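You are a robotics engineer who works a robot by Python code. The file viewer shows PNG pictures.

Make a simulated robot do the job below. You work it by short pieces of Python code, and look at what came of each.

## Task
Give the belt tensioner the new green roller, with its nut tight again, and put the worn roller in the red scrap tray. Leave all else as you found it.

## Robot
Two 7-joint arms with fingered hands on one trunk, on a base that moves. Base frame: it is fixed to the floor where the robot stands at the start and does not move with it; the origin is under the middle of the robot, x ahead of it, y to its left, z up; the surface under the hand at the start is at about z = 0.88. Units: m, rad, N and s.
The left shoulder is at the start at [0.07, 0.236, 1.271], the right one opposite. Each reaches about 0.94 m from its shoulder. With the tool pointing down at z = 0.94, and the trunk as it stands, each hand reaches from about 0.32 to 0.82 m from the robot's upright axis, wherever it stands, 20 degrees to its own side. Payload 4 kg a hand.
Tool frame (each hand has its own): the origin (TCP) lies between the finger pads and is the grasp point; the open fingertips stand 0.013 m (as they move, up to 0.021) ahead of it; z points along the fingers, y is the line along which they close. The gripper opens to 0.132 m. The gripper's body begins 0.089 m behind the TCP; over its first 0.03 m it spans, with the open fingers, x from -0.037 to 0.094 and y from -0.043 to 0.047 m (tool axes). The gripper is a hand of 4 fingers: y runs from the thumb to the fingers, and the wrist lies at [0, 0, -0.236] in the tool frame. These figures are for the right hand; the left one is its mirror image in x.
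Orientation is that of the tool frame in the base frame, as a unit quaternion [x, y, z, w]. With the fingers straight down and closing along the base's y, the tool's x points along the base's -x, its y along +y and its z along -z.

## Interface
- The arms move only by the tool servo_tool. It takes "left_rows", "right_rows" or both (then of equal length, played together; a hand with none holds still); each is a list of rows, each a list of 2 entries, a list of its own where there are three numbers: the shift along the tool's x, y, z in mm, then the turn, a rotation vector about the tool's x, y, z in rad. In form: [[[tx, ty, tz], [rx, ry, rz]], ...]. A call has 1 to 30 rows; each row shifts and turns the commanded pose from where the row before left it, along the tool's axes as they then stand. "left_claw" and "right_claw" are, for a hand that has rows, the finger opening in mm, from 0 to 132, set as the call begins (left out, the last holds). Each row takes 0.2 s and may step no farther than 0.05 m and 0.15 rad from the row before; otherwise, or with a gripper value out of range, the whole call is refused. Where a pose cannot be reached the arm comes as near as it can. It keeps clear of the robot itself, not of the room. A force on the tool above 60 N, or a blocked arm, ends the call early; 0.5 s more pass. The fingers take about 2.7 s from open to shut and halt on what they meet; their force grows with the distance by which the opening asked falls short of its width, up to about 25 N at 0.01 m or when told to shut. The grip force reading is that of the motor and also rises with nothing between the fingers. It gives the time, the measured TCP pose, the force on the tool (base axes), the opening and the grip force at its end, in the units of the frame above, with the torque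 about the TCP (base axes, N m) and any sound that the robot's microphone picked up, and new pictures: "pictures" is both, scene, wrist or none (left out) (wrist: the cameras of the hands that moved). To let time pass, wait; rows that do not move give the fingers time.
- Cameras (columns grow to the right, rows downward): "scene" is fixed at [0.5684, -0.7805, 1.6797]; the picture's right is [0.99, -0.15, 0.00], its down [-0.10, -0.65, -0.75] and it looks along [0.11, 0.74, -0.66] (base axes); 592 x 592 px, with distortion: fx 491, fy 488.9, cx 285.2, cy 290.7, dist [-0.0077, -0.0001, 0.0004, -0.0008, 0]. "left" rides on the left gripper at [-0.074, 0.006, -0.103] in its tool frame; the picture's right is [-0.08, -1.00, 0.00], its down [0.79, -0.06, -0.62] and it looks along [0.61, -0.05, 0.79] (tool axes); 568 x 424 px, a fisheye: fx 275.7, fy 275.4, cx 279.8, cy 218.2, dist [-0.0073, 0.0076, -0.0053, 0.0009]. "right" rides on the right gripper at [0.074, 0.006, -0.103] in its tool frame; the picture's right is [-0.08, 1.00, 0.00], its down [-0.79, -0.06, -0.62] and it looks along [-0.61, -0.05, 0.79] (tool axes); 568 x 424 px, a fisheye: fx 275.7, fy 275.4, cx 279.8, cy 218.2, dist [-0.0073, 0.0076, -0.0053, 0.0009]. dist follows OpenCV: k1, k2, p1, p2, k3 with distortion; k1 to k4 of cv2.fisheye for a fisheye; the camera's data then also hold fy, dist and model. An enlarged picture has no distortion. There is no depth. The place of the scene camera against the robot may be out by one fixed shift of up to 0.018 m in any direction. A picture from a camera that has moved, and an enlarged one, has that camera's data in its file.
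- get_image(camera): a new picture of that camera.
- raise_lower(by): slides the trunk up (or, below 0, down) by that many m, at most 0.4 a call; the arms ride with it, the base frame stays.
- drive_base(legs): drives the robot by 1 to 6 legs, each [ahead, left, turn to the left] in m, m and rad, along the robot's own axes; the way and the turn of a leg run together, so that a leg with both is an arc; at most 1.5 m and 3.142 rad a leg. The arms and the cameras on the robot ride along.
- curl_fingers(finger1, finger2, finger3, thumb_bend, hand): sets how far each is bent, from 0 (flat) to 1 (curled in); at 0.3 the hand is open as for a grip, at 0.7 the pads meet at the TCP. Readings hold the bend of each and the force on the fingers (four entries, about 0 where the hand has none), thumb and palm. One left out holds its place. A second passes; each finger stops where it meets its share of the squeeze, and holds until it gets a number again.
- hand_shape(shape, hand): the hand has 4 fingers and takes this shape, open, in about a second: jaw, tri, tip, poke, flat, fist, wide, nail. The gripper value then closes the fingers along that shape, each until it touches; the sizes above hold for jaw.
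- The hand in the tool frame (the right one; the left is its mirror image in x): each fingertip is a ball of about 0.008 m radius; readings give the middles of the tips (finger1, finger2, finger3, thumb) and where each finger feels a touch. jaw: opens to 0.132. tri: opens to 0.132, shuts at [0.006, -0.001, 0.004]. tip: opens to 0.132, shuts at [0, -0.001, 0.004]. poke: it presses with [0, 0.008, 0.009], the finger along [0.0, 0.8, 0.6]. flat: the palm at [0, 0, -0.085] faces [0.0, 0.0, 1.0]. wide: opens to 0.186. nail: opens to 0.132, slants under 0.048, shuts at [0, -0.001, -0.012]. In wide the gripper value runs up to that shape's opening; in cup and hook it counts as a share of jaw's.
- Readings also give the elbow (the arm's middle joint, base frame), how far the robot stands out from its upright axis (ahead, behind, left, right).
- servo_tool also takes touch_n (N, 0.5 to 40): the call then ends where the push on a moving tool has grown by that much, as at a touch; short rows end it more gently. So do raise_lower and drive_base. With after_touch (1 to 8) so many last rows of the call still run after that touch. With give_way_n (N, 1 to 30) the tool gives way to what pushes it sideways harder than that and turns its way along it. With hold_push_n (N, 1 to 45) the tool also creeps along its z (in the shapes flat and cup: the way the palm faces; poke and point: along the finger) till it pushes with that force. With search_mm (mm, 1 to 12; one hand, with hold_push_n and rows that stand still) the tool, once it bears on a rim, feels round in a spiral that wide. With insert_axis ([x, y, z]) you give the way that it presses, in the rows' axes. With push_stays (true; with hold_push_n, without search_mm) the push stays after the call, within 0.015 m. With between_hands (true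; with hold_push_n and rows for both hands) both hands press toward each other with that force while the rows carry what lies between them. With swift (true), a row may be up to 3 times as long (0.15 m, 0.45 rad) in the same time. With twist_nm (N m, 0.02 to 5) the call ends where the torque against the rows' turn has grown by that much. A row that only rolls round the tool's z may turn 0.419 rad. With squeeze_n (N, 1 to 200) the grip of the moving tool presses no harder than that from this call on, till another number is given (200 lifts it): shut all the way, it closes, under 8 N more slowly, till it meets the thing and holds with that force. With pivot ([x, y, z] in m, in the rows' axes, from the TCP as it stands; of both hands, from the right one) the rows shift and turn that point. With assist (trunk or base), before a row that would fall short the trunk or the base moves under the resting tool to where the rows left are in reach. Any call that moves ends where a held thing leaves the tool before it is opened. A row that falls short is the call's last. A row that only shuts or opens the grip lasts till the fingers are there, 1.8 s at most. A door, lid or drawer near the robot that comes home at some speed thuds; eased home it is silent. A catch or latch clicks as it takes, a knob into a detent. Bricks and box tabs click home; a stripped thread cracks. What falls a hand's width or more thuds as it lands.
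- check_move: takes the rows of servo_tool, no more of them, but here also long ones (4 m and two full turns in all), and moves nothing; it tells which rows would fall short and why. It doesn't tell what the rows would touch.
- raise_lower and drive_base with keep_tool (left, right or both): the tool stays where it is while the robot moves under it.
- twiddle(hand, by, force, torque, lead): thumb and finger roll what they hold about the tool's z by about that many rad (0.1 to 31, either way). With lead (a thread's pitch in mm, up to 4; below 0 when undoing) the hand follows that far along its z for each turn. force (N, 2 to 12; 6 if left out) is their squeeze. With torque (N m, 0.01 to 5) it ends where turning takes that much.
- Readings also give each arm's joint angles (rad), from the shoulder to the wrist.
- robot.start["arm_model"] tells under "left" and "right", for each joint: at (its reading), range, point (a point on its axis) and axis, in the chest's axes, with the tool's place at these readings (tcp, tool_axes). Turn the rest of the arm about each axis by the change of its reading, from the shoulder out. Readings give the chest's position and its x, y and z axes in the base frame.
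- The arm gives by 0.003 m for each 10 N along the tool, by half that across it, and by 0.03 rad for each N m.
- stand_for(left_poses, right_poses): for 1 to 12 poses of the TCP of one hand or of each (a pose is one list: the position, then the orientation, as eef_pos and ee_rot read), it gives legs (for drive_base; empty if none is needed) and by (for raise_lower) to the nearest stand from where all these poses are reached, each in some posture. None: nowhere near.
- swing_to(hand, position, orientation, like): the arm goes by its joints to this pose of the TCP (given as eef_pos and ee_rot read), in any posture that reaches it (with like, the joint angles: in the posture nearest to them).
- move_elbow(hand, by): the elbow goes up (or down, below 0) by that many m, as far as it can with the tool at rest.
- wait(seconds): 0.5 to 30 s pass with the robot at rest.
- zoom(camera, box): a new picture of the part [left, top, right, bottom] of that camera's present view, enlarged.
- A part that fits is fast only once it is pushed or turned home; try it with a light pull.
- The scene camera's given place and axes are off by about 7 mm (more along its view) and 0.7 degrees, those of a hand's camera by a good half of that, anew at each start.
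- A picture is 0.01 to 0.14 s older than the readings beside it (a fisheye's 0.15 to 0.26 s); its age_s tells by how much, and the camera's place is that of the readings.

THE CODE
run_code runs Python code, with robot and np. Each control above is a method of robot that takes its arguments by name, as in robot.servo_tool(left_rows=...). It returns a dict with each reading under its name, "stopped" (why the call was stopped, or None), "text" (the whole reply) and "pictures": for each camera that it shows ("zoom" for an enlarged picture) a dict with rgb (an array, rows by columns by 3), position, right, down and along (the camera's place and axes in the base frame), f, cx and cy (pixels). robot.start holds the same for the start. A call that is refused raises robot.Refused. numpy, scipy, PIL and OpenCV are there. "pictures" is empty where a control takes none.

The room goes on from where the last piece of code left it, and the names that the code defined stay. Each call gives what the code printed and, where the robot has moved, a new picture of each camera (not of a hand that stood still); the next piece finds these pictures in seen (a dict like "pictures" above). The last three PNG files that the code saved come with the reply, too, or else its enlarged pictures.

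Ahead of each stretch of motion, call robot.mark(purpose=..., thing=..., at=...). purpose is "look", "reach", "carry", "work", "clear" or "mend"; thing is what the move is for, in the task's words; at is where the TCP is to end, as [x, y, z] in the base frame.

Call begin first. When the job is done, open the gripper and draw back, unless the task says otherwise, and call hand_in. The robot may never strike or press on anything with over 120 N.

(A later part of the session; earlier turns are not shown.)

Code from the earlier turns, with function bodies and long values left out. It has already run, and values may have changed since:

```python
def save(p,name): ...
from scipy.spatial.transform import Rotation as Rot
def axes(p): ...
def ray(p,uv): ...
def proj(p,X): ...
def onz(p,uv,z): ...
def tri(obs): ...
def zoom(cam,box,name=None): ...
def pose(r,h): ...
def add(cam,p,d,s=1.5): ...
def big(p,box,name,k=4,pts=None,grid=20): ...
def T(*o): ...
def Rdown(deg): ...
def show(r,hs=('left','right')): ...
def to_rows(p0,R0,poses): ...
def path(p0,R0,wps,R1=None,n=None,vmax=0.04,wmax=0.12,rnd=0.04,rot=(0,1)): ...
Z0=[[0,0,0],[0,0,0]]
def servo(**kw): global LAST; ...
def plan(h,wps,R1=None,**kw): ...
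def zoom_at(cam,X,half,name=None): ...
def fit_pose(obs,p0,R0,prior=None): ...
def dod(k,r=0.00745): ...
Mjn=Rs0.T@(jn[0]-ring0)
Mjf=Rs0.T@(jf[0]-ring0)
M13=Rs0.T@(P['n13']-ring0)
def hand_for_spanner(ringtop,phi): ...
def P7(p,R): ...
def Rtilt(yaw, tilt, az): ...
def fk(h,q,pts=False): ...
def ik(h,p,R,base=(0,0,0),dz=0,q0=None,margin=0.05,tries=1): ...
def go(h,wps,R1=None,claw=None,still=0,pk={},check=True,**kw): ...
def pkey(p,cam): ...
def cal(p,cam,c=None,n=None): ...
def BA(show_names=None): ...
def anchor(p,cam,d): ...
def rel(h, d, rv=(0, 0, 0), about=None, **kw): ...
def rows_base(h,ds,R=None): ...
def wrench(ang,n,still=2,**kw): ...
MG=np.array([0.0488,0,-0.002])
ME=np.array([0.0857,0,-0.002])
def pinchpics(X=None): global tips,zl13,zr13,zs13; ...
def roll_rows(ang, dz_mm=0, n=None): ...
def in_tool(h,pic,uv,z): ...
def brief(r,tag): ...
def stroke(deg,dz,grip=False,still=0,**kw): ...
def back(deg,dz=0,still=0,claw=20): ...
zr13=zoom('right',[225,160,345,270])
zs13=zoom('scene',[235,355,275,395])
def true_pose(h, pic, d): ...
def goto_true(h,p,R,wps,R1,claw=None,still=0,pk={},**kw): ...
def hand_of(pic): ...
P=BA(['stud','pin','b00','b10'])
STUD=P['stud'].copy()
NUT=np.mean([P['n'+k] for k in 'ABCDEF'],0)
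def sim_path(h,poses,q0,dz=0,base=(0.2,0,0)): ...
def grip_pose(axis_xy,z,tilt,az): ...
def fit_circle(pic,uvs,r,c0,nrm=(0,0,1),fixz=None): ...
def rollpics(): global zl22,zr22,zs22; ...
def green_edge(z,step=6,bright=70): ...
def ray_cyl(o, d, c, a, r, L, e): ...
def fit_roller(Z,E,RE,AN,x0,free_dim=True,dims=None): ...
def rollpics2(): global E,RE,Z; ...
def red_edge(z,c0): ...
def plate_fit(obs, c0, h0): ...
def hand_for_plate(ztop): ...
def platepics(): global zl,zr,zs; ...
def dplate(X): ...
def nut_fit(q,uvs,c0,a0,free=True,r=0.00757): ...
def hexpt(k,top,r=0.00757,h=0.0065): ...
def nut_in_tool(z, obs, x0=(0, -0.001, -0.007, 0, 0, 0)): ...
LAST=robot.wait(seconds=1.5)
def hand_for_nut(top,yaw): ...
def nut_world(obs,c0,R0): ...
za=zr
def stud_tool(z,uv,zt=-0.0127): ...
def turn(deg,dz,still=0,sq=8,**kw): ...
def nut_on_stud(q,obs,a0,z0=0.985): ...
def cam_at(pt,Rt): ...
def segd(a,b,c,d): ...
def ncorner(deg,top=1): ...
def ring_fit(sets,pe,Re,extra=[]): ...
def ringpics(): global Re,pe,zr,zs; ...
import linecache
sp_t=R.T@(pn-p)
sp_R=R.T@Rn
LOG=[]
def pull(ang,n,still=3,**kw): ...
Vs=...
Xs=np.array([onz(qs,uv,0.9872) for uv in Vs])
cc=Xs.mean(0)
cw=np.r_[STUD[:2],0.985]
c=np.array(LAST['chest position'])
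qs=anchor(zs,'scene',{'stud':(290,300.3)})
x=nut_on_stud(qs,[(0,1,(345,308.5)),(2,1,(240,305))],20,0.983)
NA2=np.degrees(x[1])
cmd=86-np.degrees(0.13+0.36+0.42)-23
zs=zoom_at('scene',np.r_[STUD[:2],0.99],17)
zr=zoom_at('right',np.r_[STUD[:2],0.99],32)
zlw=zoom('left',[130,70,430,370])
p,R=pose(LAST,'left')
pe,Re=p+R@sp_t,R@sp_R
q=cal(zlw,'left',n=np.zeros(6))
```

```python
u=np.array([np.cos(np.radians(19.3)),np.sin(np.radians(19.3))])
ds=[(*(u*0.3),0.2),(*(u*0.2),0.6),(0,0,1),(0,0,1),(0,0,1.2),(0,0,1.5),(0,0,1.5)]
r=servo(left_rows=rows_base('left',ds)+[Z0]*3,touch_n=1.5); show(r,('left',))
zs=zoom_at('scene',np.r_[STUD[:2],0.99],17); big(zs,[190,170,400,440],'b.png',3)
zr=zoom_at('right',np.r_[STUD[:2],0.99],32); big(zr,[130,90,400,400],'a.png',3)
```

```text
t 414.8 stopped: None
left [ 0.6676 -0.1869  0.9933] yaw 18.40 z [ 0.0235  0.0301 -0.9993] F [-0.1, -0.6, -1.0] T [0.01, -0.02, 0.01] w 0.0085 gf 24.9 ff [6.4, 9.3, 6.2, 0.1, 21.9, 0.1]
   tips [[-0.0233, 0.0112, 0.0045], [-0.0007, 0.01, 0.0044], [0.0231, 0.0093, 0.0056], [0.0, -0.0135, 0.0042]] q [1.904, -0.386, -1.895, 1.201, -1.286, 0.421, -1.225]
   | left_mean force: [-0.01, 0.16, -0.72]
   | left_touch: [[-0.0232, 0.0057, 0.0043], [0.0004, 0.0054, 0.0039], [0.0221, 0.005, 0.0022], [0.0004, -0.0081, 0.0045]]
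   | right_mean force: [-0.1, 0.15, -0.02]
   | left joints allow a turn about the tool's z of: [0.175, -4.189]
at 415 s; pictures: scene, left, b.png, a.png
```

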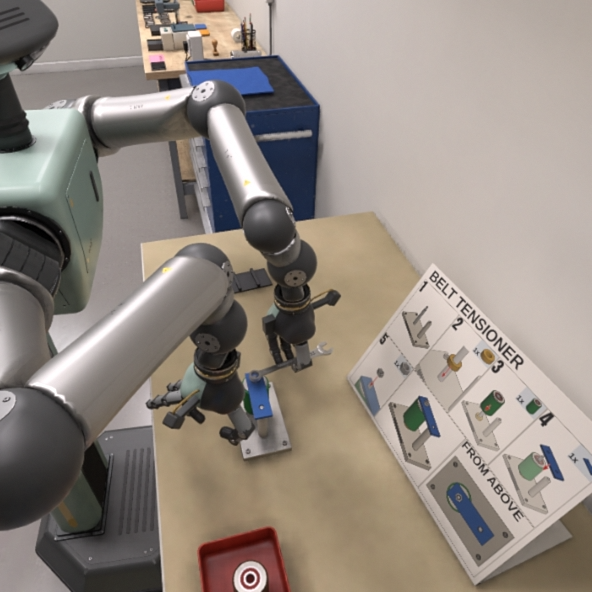

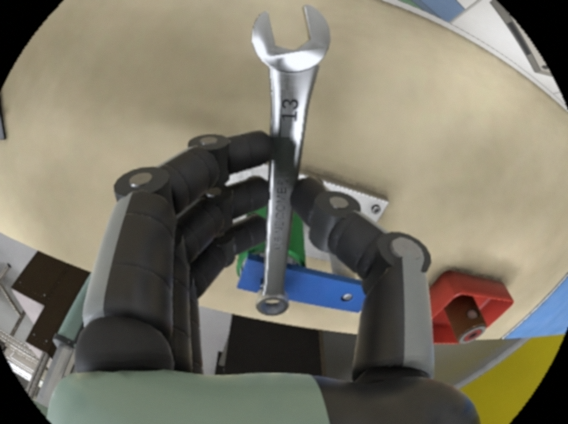

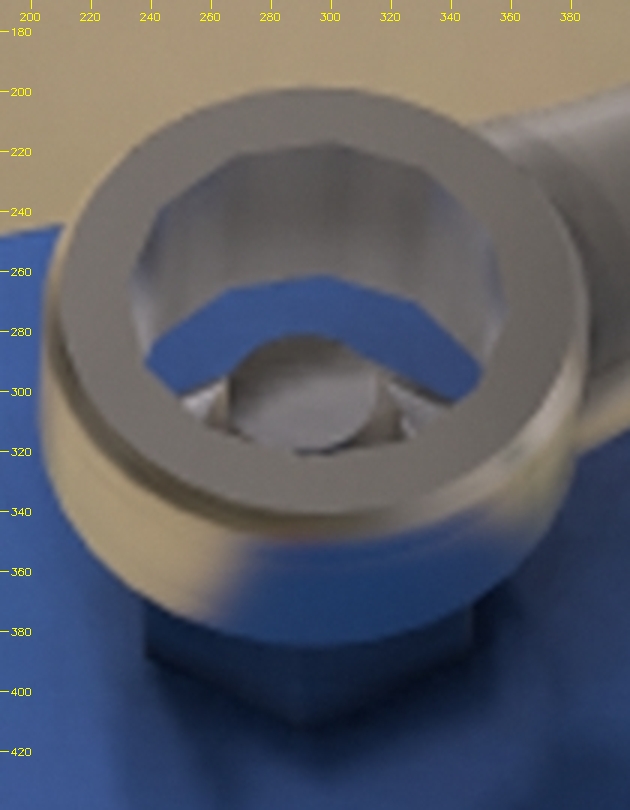

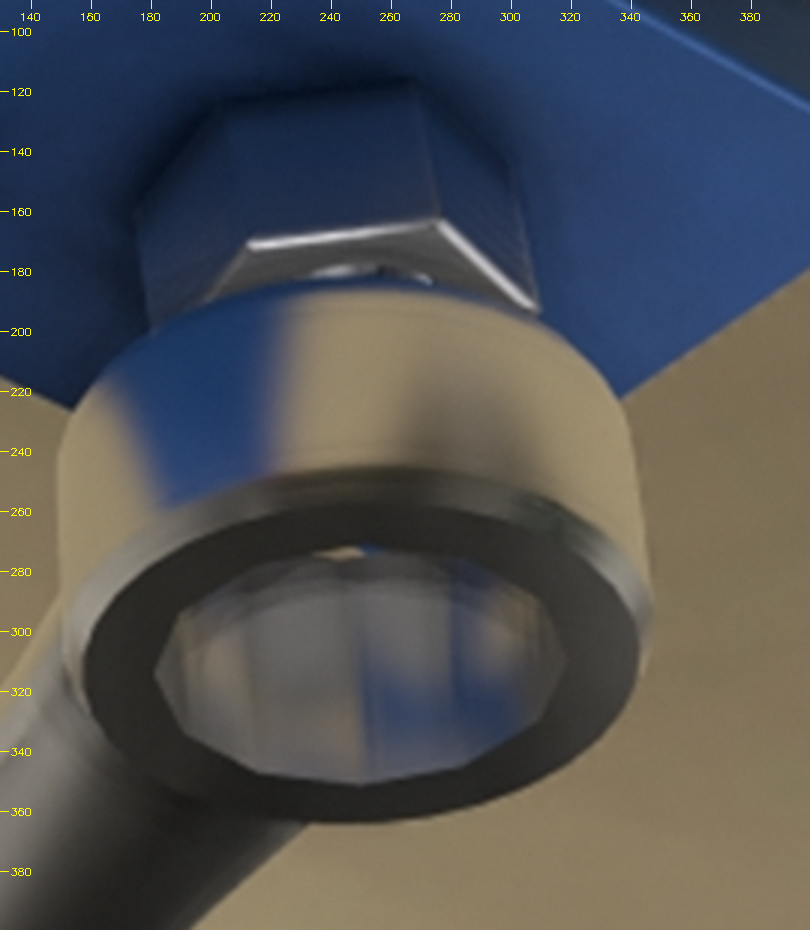

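```python
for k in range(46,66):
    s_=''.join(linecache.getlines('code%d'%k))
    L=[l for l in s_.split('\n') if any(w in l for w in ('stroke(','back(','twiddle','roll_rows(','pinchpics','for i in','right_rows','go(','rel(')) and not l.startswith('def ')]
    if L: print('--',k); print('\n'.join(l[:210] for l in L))
big(zs13,[170,190,410,420],'a.png',4); big(zr13,[120,160,420,440],'b.png',3); print(zr13['position'],zr13['right'])
```

```text
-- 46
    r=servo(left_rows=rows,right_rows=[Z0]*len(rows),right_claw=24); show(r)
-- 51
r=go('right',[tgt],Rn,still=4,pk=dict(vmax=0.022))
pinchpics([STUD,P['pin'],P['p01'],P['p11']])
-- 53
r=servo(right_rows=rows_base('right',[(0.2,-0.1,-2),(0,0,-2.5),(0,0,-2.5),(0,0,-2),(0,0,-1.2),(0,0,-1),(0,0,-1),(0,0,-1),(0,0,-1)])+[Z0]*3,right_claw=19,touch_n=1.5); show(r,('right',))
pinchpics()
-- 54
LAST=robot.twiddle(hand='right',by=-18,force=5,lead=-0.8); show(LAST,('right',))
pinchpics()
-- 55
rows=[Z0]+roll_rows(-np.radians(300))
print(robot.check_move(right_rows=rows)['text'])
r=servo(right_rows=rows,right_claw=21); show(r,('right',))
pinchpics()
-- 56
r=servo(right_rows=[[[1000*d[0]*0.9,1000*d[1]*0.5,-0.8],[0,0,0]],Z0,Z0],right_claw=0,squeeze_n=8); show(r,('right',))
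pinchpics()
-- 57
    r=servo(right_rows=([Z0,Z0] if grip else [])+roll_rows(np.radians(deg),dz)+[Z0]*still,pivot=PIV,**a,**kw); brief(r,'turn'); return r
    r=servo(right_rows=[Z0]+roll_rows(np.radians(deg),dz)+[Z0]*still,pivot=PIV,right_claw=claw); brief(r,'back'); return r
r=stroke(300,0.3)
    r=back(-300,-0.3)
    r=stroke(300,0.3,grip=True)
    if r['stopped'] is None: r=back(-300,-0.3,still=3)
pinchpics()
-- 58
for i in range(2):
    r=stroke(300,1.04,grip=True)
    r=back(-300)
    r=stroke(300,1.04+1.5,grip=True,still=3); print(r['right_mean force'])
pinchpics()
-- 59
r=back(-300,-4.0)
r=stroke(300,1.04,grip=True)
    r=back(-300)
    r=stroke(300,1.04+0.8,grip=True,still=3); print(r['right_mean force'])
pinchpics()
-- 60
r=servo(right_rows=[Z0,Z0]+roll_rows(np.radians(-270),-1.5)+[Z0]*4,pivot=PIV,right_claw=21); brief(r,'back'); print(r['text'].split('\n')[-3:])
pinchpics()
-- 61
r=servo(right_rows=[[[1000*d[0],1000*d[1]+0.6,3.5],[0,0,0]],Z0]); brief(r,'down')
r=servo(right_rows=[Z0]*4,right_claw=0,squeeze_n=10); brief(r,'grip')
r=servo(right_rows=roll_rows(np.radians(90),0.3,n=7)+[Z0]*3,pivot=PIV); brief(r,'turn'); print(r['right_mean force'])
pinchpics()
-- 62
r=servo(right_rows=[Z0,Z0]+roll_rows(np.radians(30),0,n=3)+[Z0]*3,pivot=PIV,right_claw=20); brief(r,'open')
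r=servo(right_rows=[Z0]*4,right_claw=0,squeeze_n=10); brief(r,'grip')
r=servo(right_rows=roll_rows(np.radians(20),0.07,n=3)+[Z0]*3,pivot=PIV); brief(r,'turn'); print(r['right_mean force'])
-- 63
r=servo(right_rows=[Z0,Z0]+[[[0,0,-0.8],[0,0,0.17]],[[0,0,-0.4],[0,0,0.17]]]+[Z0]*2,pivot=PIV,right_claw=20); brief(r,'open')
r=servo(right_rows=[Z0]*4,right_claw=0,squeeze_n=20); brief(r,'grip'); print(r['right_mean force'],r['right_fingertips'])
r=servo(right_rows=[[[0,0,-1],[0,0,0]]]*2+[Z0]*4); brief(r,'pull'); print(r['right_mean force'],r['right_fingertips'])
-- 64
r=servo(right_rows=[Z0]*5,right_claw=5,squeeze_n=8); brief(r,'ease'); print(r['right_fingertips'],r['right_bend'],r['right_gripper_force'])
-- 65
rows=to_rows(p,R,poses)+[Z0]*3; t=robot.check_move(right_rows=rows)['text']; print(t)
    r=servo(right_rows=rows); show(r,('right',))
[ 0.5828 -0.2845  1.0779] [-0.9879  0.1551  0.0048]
at 415 s; pictures: a.png, b.png
```

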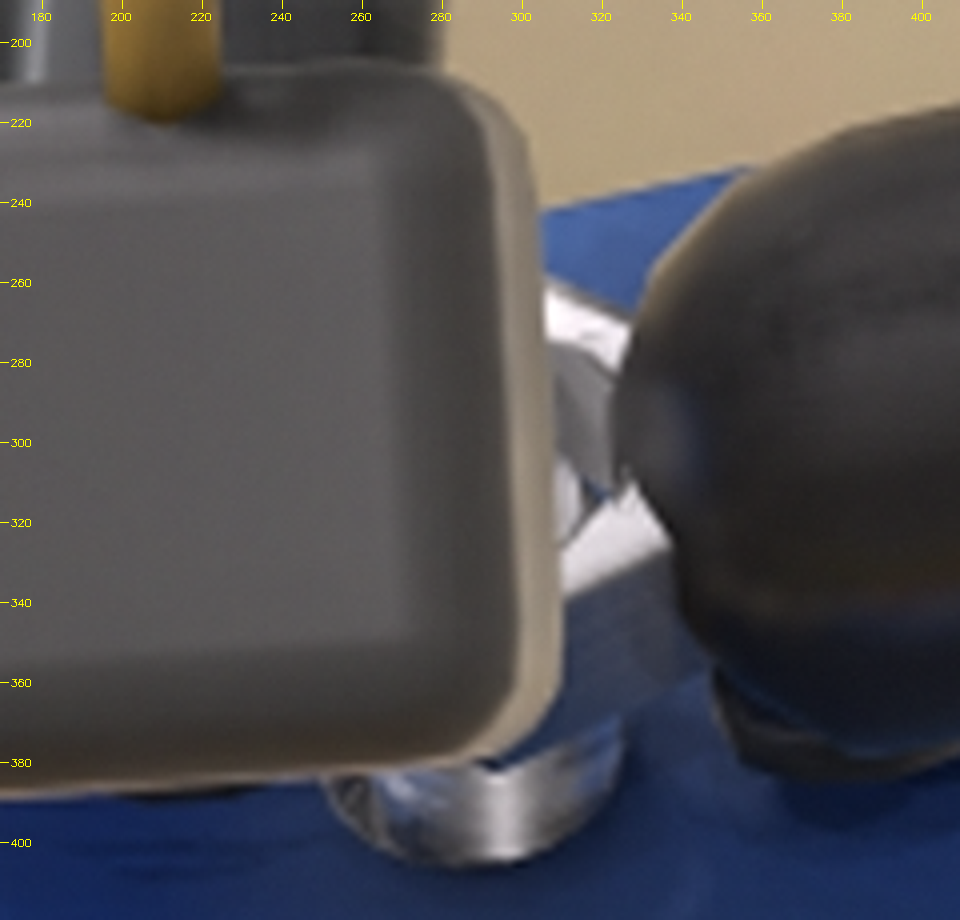

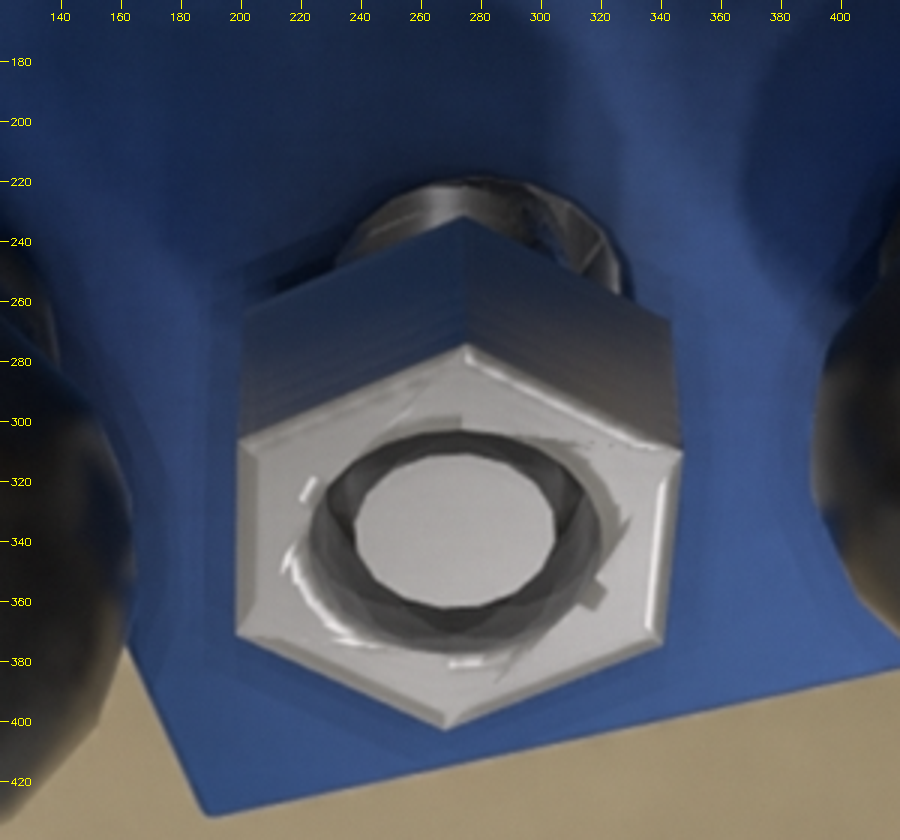

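```python
q=anchor(zr13,'right',{'stud':(271.5,336.3)})
nut_on_stud(q,[(0,1,(275,274)),(5,1,(347.5,310)),(4,1,(341,375)),(3,1,(268,403)),(2,1,(198.5,371)),(1,1,(199.5,306)),(0,0,(274.5,231.5)),(5,0,(343.5,266.5)),(1,0,(201,265))],-96,0.9895)
q=anchor(za,'right',{'stud':(283,325)})
nut_on_stud(q,[(0,1,(300,262)),(5,1,(362,306)),(4,1,(342.5,369)),(3,1,(267,386)),(2,1,(205.5,346)),(1,1,(221,283.5))],-178,0.989)
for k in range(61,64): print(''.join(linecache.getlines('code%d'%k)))
```

```text
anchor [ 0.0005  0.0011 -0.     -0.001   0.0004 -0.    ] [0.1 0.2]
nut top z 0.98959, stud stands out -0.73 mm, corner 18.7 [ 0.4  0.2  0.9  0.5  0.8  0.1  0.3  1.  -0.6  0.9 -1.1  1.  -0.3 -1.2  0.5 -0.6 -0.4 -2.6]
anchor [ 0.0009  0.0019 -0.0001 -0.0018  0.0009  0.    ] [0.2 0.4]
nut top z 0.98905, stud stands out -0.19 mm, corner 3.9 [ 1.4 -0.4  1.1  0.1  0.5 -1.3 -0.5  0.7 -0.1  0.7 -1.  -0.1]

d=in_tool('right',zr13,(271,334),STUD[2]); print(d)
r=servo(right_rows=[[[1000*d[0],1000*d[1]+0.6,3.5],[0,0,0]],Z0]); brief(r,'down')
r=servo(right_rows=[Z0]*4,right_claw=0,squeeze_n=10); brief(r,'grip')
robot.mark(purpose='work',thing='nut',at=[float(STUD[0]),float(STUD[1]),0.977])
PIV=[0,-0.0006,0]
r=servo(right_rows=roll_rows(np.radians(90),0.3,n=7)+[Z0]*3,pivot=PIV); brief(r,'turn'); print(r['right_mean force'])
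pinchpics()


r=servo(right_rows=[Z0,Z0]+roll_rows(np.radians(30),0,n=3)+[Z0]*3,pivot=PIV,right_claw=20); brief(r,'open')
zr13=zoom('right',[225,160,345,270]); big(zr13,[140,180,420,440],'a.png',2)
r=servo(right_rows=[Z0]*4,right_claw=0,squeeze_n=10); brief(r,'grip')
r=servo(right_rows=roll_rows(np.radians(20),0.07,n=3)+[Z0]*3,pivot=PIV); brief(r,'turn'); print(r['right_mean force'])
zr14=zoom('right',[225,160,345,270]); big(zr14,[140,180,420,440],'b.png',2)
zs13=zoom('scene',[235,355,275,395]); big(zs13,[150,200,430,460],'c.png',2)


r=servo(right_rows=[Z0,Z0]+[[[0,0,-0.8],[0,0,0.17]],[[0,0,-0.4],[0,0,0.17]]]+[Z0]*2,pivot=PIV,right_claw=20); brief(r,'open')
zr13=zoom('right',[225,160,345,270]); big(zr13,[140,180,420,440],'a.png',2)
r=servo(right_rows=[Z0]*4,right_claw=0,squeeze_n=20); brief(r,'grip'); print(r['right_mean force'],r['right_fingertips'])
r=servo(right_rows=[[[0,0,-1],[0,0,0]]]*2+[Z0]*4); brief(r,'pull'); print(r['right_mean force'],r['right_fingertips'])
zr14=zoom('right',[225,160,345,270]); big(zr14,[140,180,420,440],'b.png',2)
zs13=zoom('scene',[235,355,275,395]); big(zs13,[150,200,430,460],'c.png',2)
at 415 s; pictures: none, as the robot has not moved
```

```python
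NA=22.0
qr=anchor(zr,'right',{ncorner(NA-120):(212,169.5),ncorner(NA-180):(276.5,162),ncorner(NA+120):(309.5,192.5)})
qs=anchor(zs,'scene',{'stud':(290,300.5)})
Vs=[(300,216.5),(331,225),(352,245),(358,270),(350,295),(325,313),(292,320),(260,313),(239,293),(234,266),(243,240),(268,222)]
Vr=[(181.5,314),(190,295),(214,280),(247,272),(280,275),(306,289),(318,309),(310,329),(284,345),(250,351),(216,347),(191,334)]
p,R=pose(LAST,'left'); pe,Re=p+R@sp_t,R@sp_R
pn,Rn=ring_fit([(qr,Vr,1.5),(qs,Vs,1.5)],pe,Re); print('in tool',R.T@(pn-p),R.T@Rn)
zlw=zoom('left',[130,0,430,330]); q=cal(zlw,'left',n=np.zeros(6))
big(zlw,[150,0,420,568],'c.png',2,pts=[proj(q,pn+Rn@np.array(m)) for m in (M13,ME,MG,Mjn,Mjf)]+[proj(q,pn+Rn@dod(k)) for k in range(12)])
RU=np.array([np.cos(np.radians(10.15)),np.sin(np.radians(10.15)),0])
print({k:round(float((P[k]-P['ring'])@RU*1e3),1) for k in ('q1na','q1nb','q2na','q2nb','q2fa','r00','r10')})
zq=zoom_at('scene',P['ring']+RU*0.076,45); big(zq,[0,100,592,500],'b.png',2,pts=[proj(cal(zq,'scene'),P[k]) for k in ('q1na','q1nb','q2na','q2nb','q2fa','r00','r10','r01','r11','ring')])
```

```text
anchor [ 0.0013  0.0004 -0.0005 -0.001   0.0025 -0.0014] [-1.2  1.   0.2 -0.2  1.3 -0.7]
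anchor [ 0.  0. -0. -0.  0. -0.] [0. 0.]
[-0.3  1.1 -0.8  0.1 -0.6 -0.7  0.4 -0.2  1.6  0.3  1.3 -0.  -0.5 -0.3 -1.1 -0.2 -0.  -0.5  0.4  0.   0.6  0.4  0.3  0.5 -0.4  0.1 -0.5 -0.1  0.1 -0.2  0.8
  0.6 -0.5  1.  -0.   1.2  0.6  0.3  1.1 -0.6  0.5 -0.7 -0.6 -0.3  0.2 -0.  -0.3  0.1  0.2 -0.1  0.3  0.5  0.5  0.3]
ring top - stud (mm) [ 0.82 -1.96  8.36] z 0.9972 heading,pitch,roll [20.99  1.28  4.19]
in tool [ 0.077  -0.0023 -0.0064] [[-0.9975  0.0411 -0.0573]
 [ 0.044   0.9977 -0.0509]
 [ 0.055  -0.0533 -0.9971]]
{'q1na': 48.9, 'q1nb': 55.9, 'q2na': 97.2, 'q2nb': 104.4, 'q2fa': 96.1, 'r00': 16.9, 'r10': 136.1}
at 415 s; pictures: c.png, b.png
```

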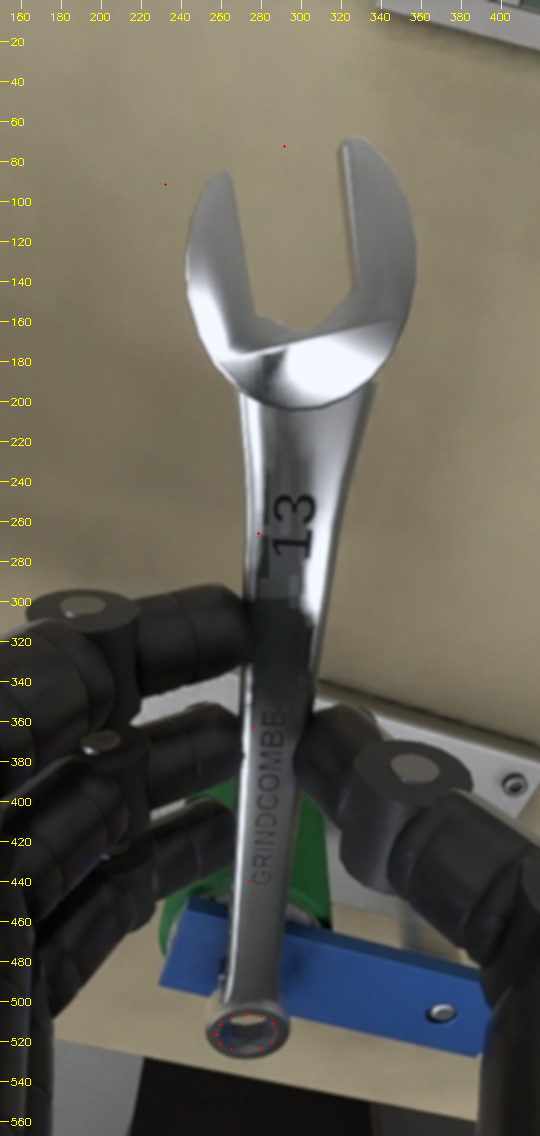

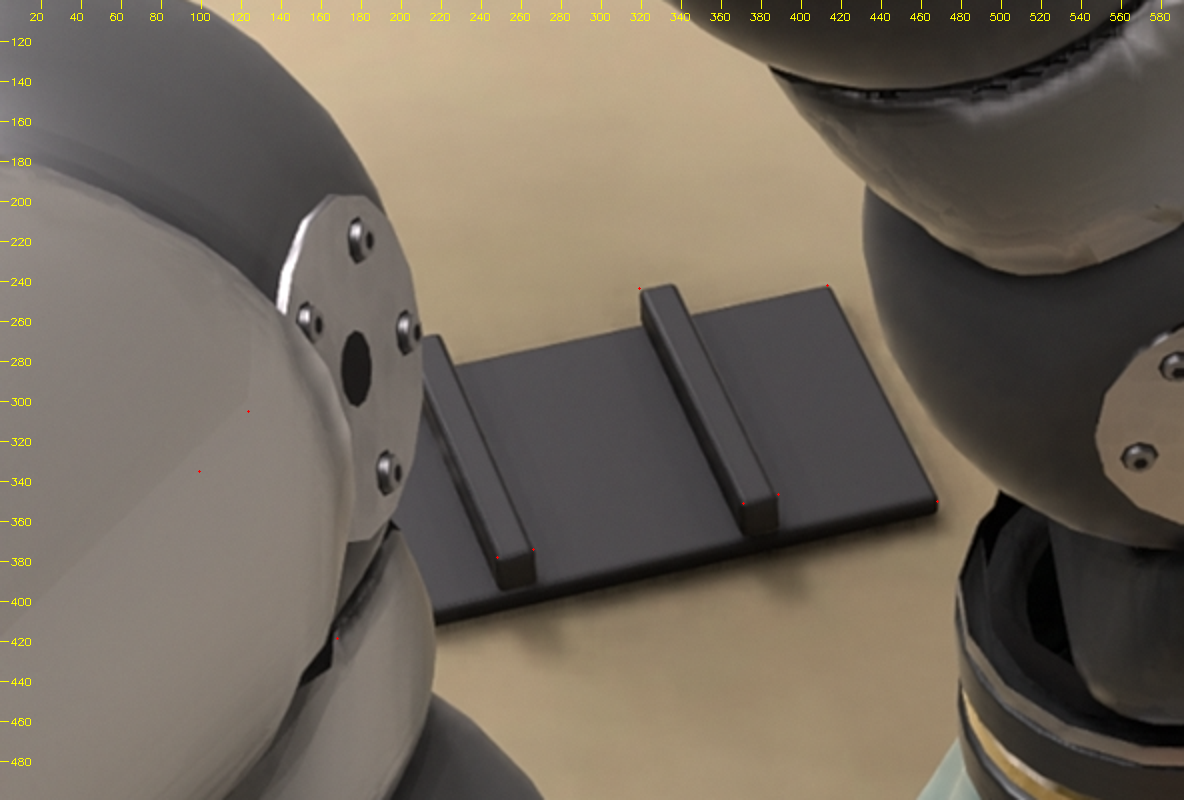

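```python
ql=anchor(zlw,'left',{'pin':(370.5,505.5)})
extra=[(ql,M13,(296,262),1.5),(ql,ME,(286,361),1.5),(ql,MG,(281,437),1.5),(ql,Mjn,(324,68),4),(ql,Mjf,(262,85),4),(ql,(0,0,0),(273.5,515.5),1.5)]
pn,Rn=ring_fit([(qr,Vr,1.5),(qs,Vs,1.5)],pe,Re,extra); print('in tool',R.T@(pn-p),R.T@Rn)
sp_t=R.T@(pn-p); sp_R=R.T@Rn
tips=np.array(LAST['left_fingertips']); print('tips in spanner frame',((tips-sp_t)@sp_R*1e3).round(1))
along=((tips[:3]-sp_t)@sp_R)[:,0].mean(); ring_t=P['ring']+RU*(0.0523+0.0117-along); print(along,ring_t)
pt,Rt=hand_for_spanner(ring_t,10.15); print(pt,Rt[:,2])
wps=[p+[0,0.004,0.04],pt+[0.005,-0.06,0.10],pt+[0,0,0.018]]
rows=plan('left',wps,Rt,vmax=0.04,rnd=0.06); print(len(rows),robot.check_move(left_rows=rows+rows_base('left',[(0,0,-20)],Rt))['text'])
```

```text
anchor [-0.0002  0.0003 -0.     -0.0004 -0.0003  0.0002] [-0.2  0.3]
[-0.4  1.  -0.   0.1  0.8 -0.7  2.  -0.2  2.9  0.3  1.9  0.  -0.7 -0.3 -2.1 -0.2 -1.6 -0.6 -1.3 -0.1 -0.9  0.3 -0.6  0.4  1.3  0.4  1.   0.6  1.   0.6  0.9
  1.4 -1.1  1.5 -1.2  1.2 -0.7 -0.1  0.  -1.4  0.  -1.7 -0.3 -1.2  1.3 -0.5  1.3  0.  -1.7  2.6 -0.3  1.  -1.4  1.7 -1.6  1.1 -1.3  0.9 -0.4 -0.1  0.2 -0.1
  0.3  0.3  0.4 -0.1]
ring top - stud (mm) [ 0.86 -1.93  8.32] z 0.9972 heading,pitch,roll [18.89  0.93  2.99]
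in tool [ 0.077  -0.0022 -0.0064] [[-0.9988  0.0061 -0.0484]
 [ 0.0076  0.9995 -0.0309]
 [ 0.0482 -0.0312 -0.9984]]
tips in spanner frame [[100.8  12.5  -6.4]
 [ 78.2  11.4  -7.4]
 [ 54.5  10.8  -9.7]
 [ 77.3 -12.1  -6.5]]
0.07779461964754532 [0.5213 0.1649 0.9005]
[0.597  0.18   0.8978] [ 0.0529 -0.0222 -0.9984]
14 every row is in reach
left fingertips at the last pose, as now bent (base frame): [[0.618, 0.196, 0.892], [0.596, 0.192, 0.891], [0.573, 0.187, 0.889], [0.6, 0.167, 0.892]]
at 415 s; pictures: scene
```

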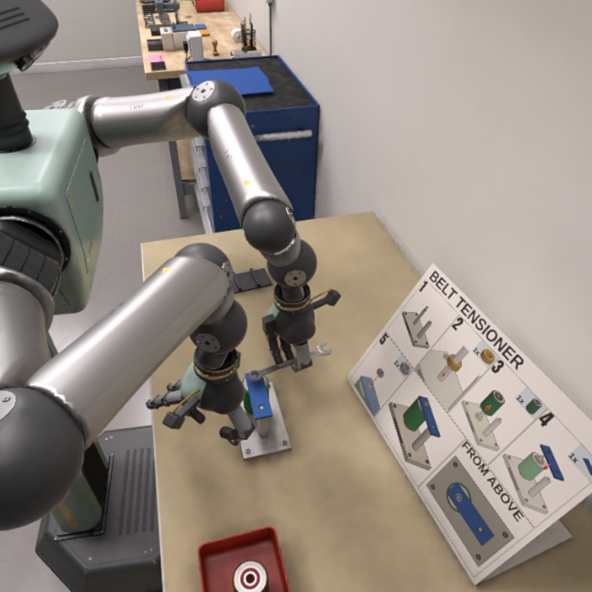

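```python
Rt=Rot.from_rotvec(np.cross(RU,[0,0,1.])*0.0).as_matrix()@Rt
side=np.cross([0,0,1.],RU); k=np.arcsin(Rt[:,2]@RU); Rt=Rot.from_rotvec(side*k*0.8).as_matrix()@Rt; print(Rt[:,2]@RU)
mid=P['ring']+RU*(0.0523+0.0117); tipc=tips[:3].mean(0)
pt=mid-Rt@(sp_t+sp_R@np.array([along,0,0])); print(pt)
robot.mark(purpose='carry',thing='spanner',at=[float(x) for x in pt])
r=go('left',[p+[0,0.004,0.04],pt+[0.005,-0.06,0.10],pt+[0,0,0.016]],Rt,still=4,pk=dict(vmax=0.04,rnd=0.06))
p,R=pose(LAST,'left'); tw=p+np.array(LAST['left_fingertips'])@R.T; print('tips along',((tw-P['ring'])@RU*1e3).round(1),tw[:,2])
zl=zoom('left',[170,70,390,290]); big(zl,[0,0,568,568],'a.png',2,pts=[proj(cal(zl,'left'),P[k]) for k in ('q1na','q1nb','q2na','q2nb','q2fa','r00','r10','r01','r11')])
zs=zoom_at('scene',P['ring']+RU*0.07,35); big(zs,[0,60,592,500],'b.png',2,pts=[proj(cal(zs,'scene'),X) for X in [P[k] for k in ('q1na','q1nb','q2na','q2nb','q2fa','r00','r10','r01','r11')]+list(tw)])
zn=zoom_at('scene',NUT,17); big(zn,[180,200,400,420],'c.png',4)
```

```text
0.009657798573353055
[0.5969 0.18   0.8978]
t 419.4 stopped: None
left [0.5964 0.18   0.912 ] yaw 9.65 z [ 0.0166 -0.0307 -0.9994] F [0.6, -0.2, -0.3] T [0.03, 0.01, -0.03] w 0.0 gf 24.6 ff [0.7, 0.0, 0.3, 0.1, 0.7, 0.0]
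   tips [[-0.0228, -0.0035, -0.0004], [0.0002, 0.009, 0.0066], [0.0229, -0.0082, -0.0007], [-0.0001, 0.0039, -0.0005]] q [1.861, 0.721, -2.117, 2.264, -1.129, -0.066, -1.501]
   | left_mean force: [-0.11, 0.03, -0.95]
   | left_touch: [[-0.0239, -0.008, -0.0056], -, -, [-0.0061, -0.0029, -0.0199]]
   | right_mean force: [-0.07, 0.02, -0.02]
   | left joints allow a turn about the tool's z of: [1.571, -4.538]
tips along [85.6 62.7 39.8 62.9] [0.9128 0.9051 0.9127 0.9124]
at 419 s; pictures: scene, left, a.png, b.png, c.png
```

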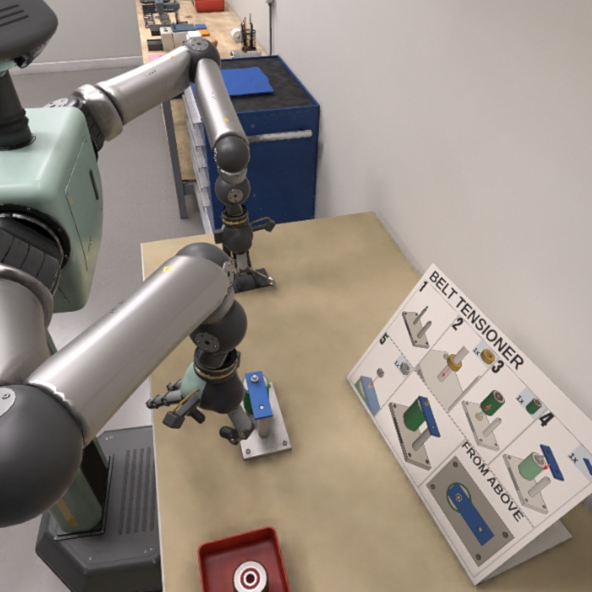

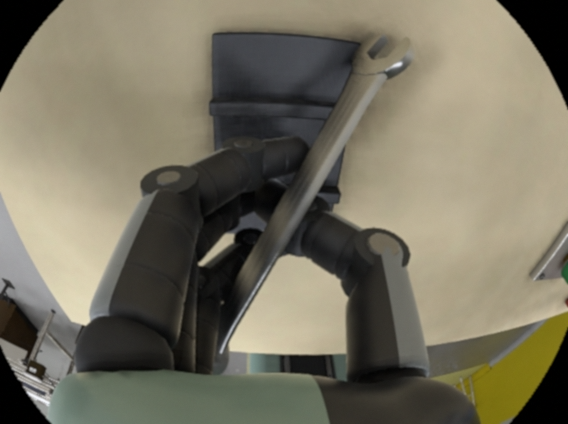

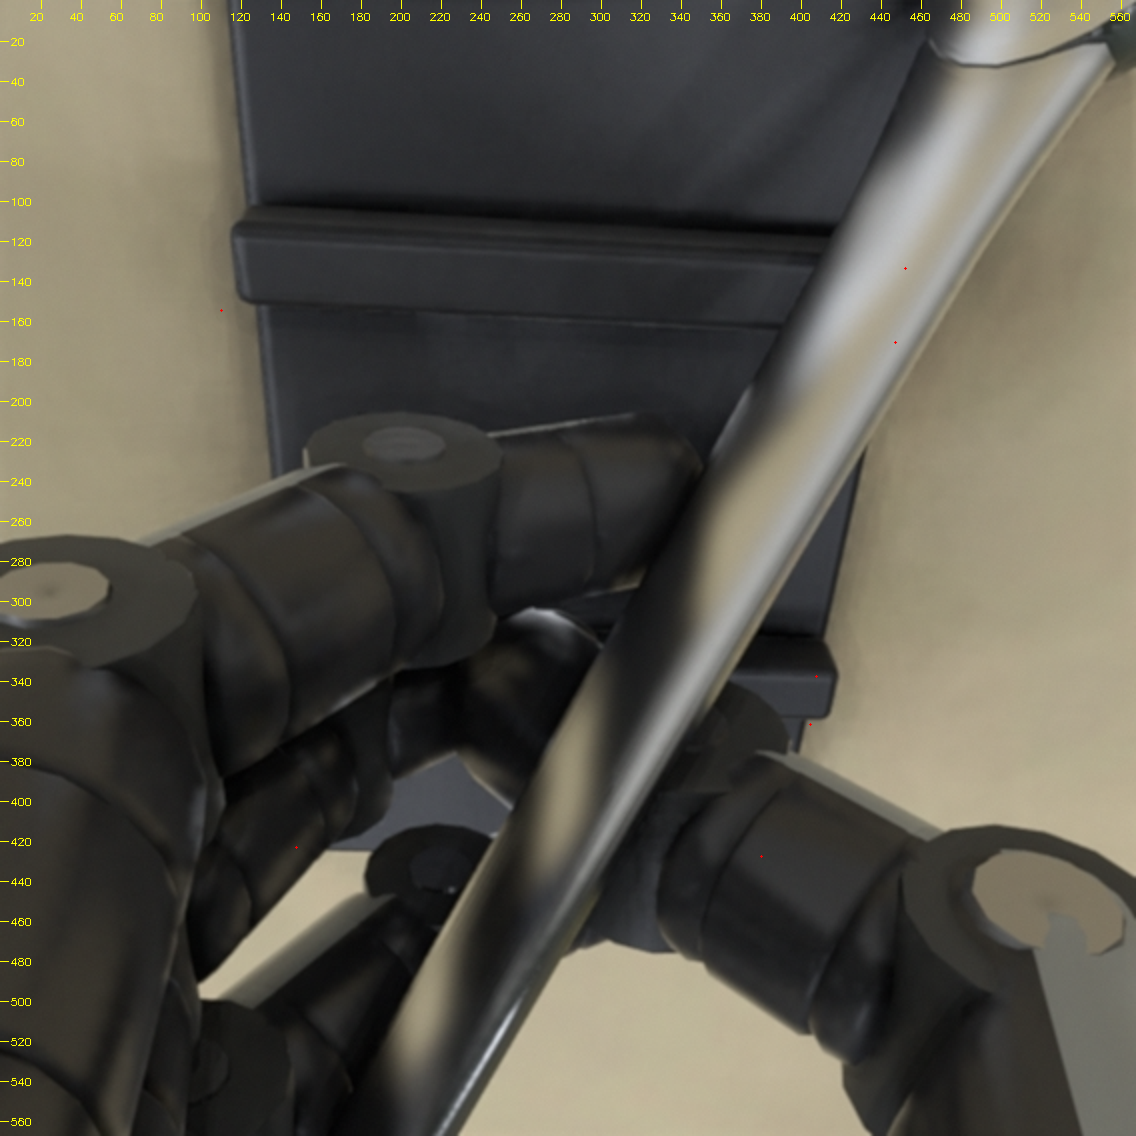

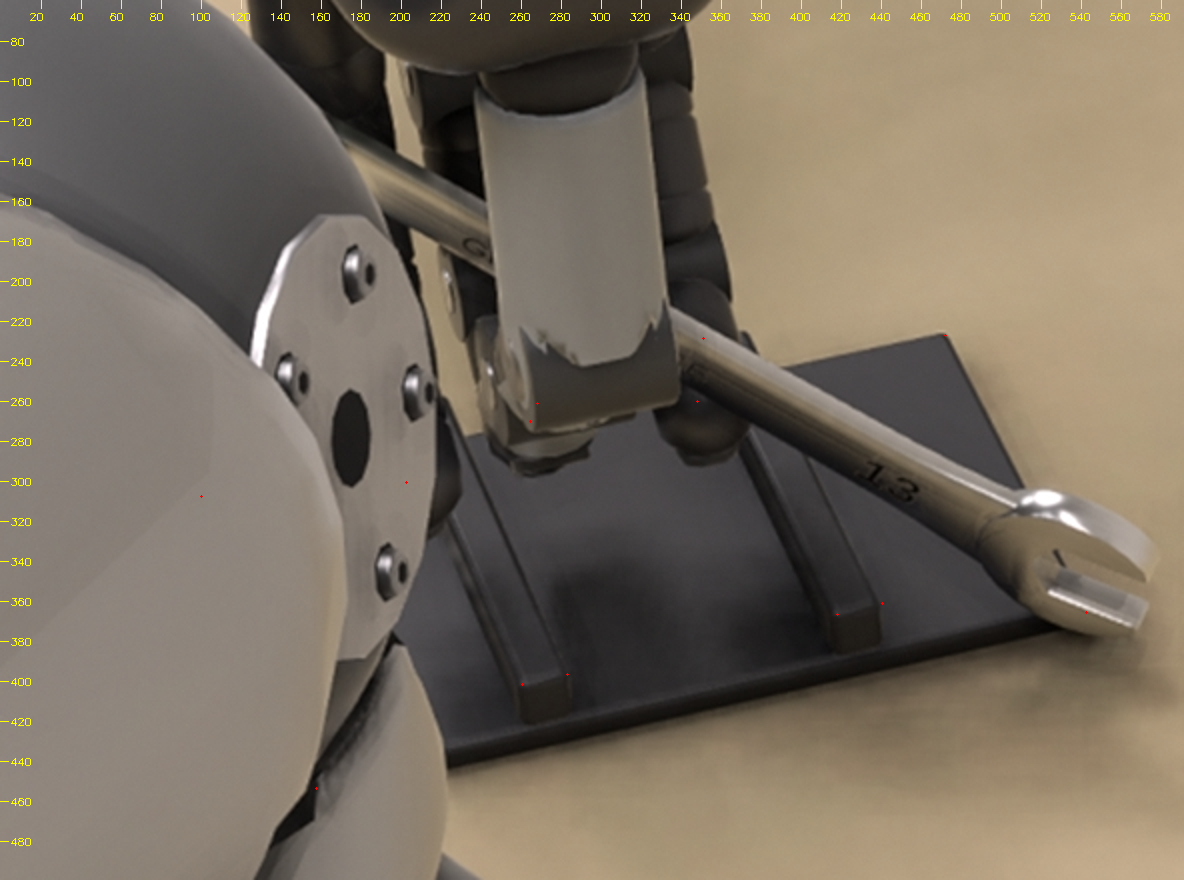

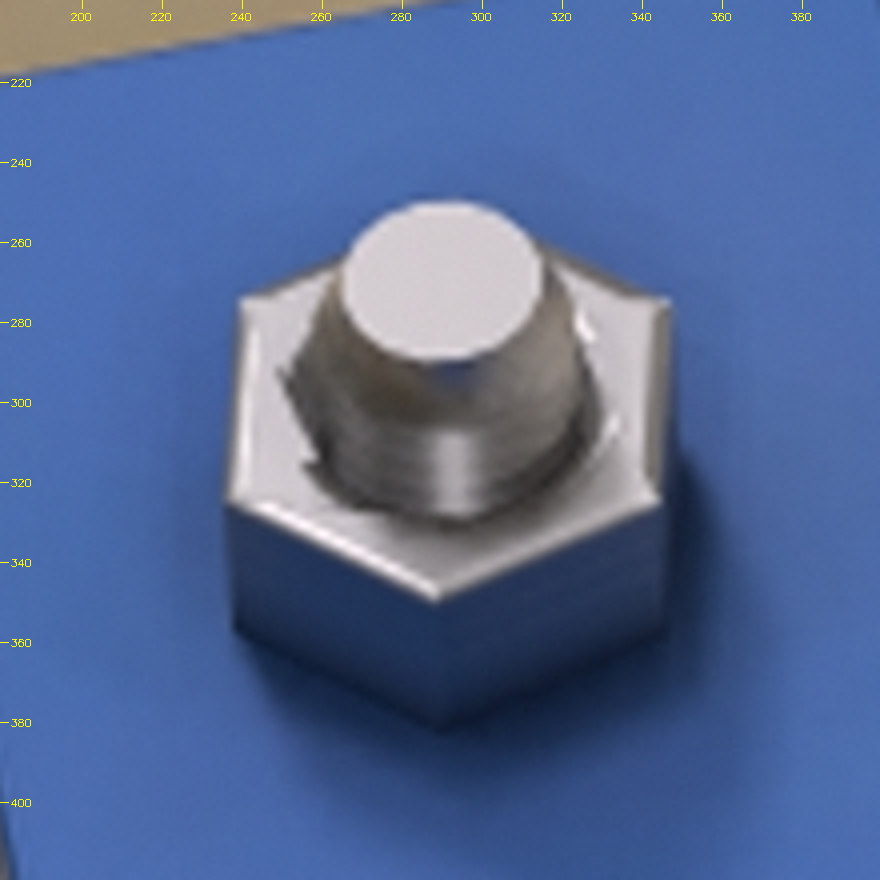

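```python
print(LAST['text'])
p,R=pose(LAST,'left')
zlA=zoom('left',[290,10,450,170]); big(zlA,[0,0,568,568],'a.png',2)
zlB=zoom('left',[170,170,390,390]); big(zlB,[0,0,568,568],'b.png',2)
zsA=zoom_at('scene',P['ring']+RU*0.11+[0,0,0.02],25); big(zsA,[0,60,592,540],'c.png',2)
```

```text
t: 419.4
left_eef_pos: [0.5964, 0.18, 0.912]
left_ee_rot: [-0.084, 0.996, -0.016, 0.007]
left_wrist_force: [0.6, -0.2, -0.3]
left_mean force: [-0.11, 0.03, -0.95]
left_torque: [0.03, 0.01, -0.03]
left_grip_width: 0.0
left_gripper_force: 24.6
left_shape: jaw
left_bend: [0.76, 0.69, 0.77, 0.74]
left_finger forces: [0.7, 0.0, 0.3, 0.1, 0.7, 0.0]
left_fingertips: [[-0.0228, -0.0035, -0.0004], [0.0002, 0.009, 0.0066], [0.0229, -0.0082, -0.0007], [-0.0001, 0.0039, -0.0005]]
left_touch: [[-0.0239, -0.008, -0.0056], -, -, [-0.0061, -0.0029, -0.0199]]
left_joint angles: [1.861, 0.721, -2.117, 2.264, -1.129, -0.066, -1.501]
left_elbow: [0.5421, 0.4438, 1.3412]
right_eef_pos: [0.5158, -0.3239, 1.0104]
right_ee_rot: [-0.438, 0.897, 0.026, -0.055]
right_wrist_force: [0.6, 0.2, -0.2]
right_mean force: [-0.07, 0.02, -0.02]
right_torque: [0.02, -0.03, 0.0]
right_grip_width: 0.0302
right_gripper_force: 0.0
right_shape: nail
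right_bend: [0.01, 0.66, 0.04, 0.5]
right_finger forces: [0.0, 0.1, 0.0, 0.0, 0.0, 0.0]
right_fingertips: [[0.0231, 0.1024, -0.0119], [0.0, 0.0229, -0.0117], [-0.023, 0.0994, -0.0088], [-0.0001, -0.0247, -0.0136]]
right_joint angles: [2.347, 1.218, -2.269, 2.471, -1.456, 0.295, 0.258]
right_elbow: [0.3873, -0.5506, 1.3624]
left joints allow a turn about the tool's z of: [1.571, -4.538]
trunk travel left (down, up): [-0.754, 0.186]
robot x, y, heading: [0.1999, -0.001, -0.0]
stands out: [0.493, 0.288, 0.523, 0.628]
chest position: [0.2053, -0.001, 1.2771]
chest axes: [[1.0, -0.0015, -0.0029], [0.0015, 1.0, 0.0006], [0.0029, -0.0006, 1.0]]
at 419 s; pictures: a.png, b.png, c.png
```

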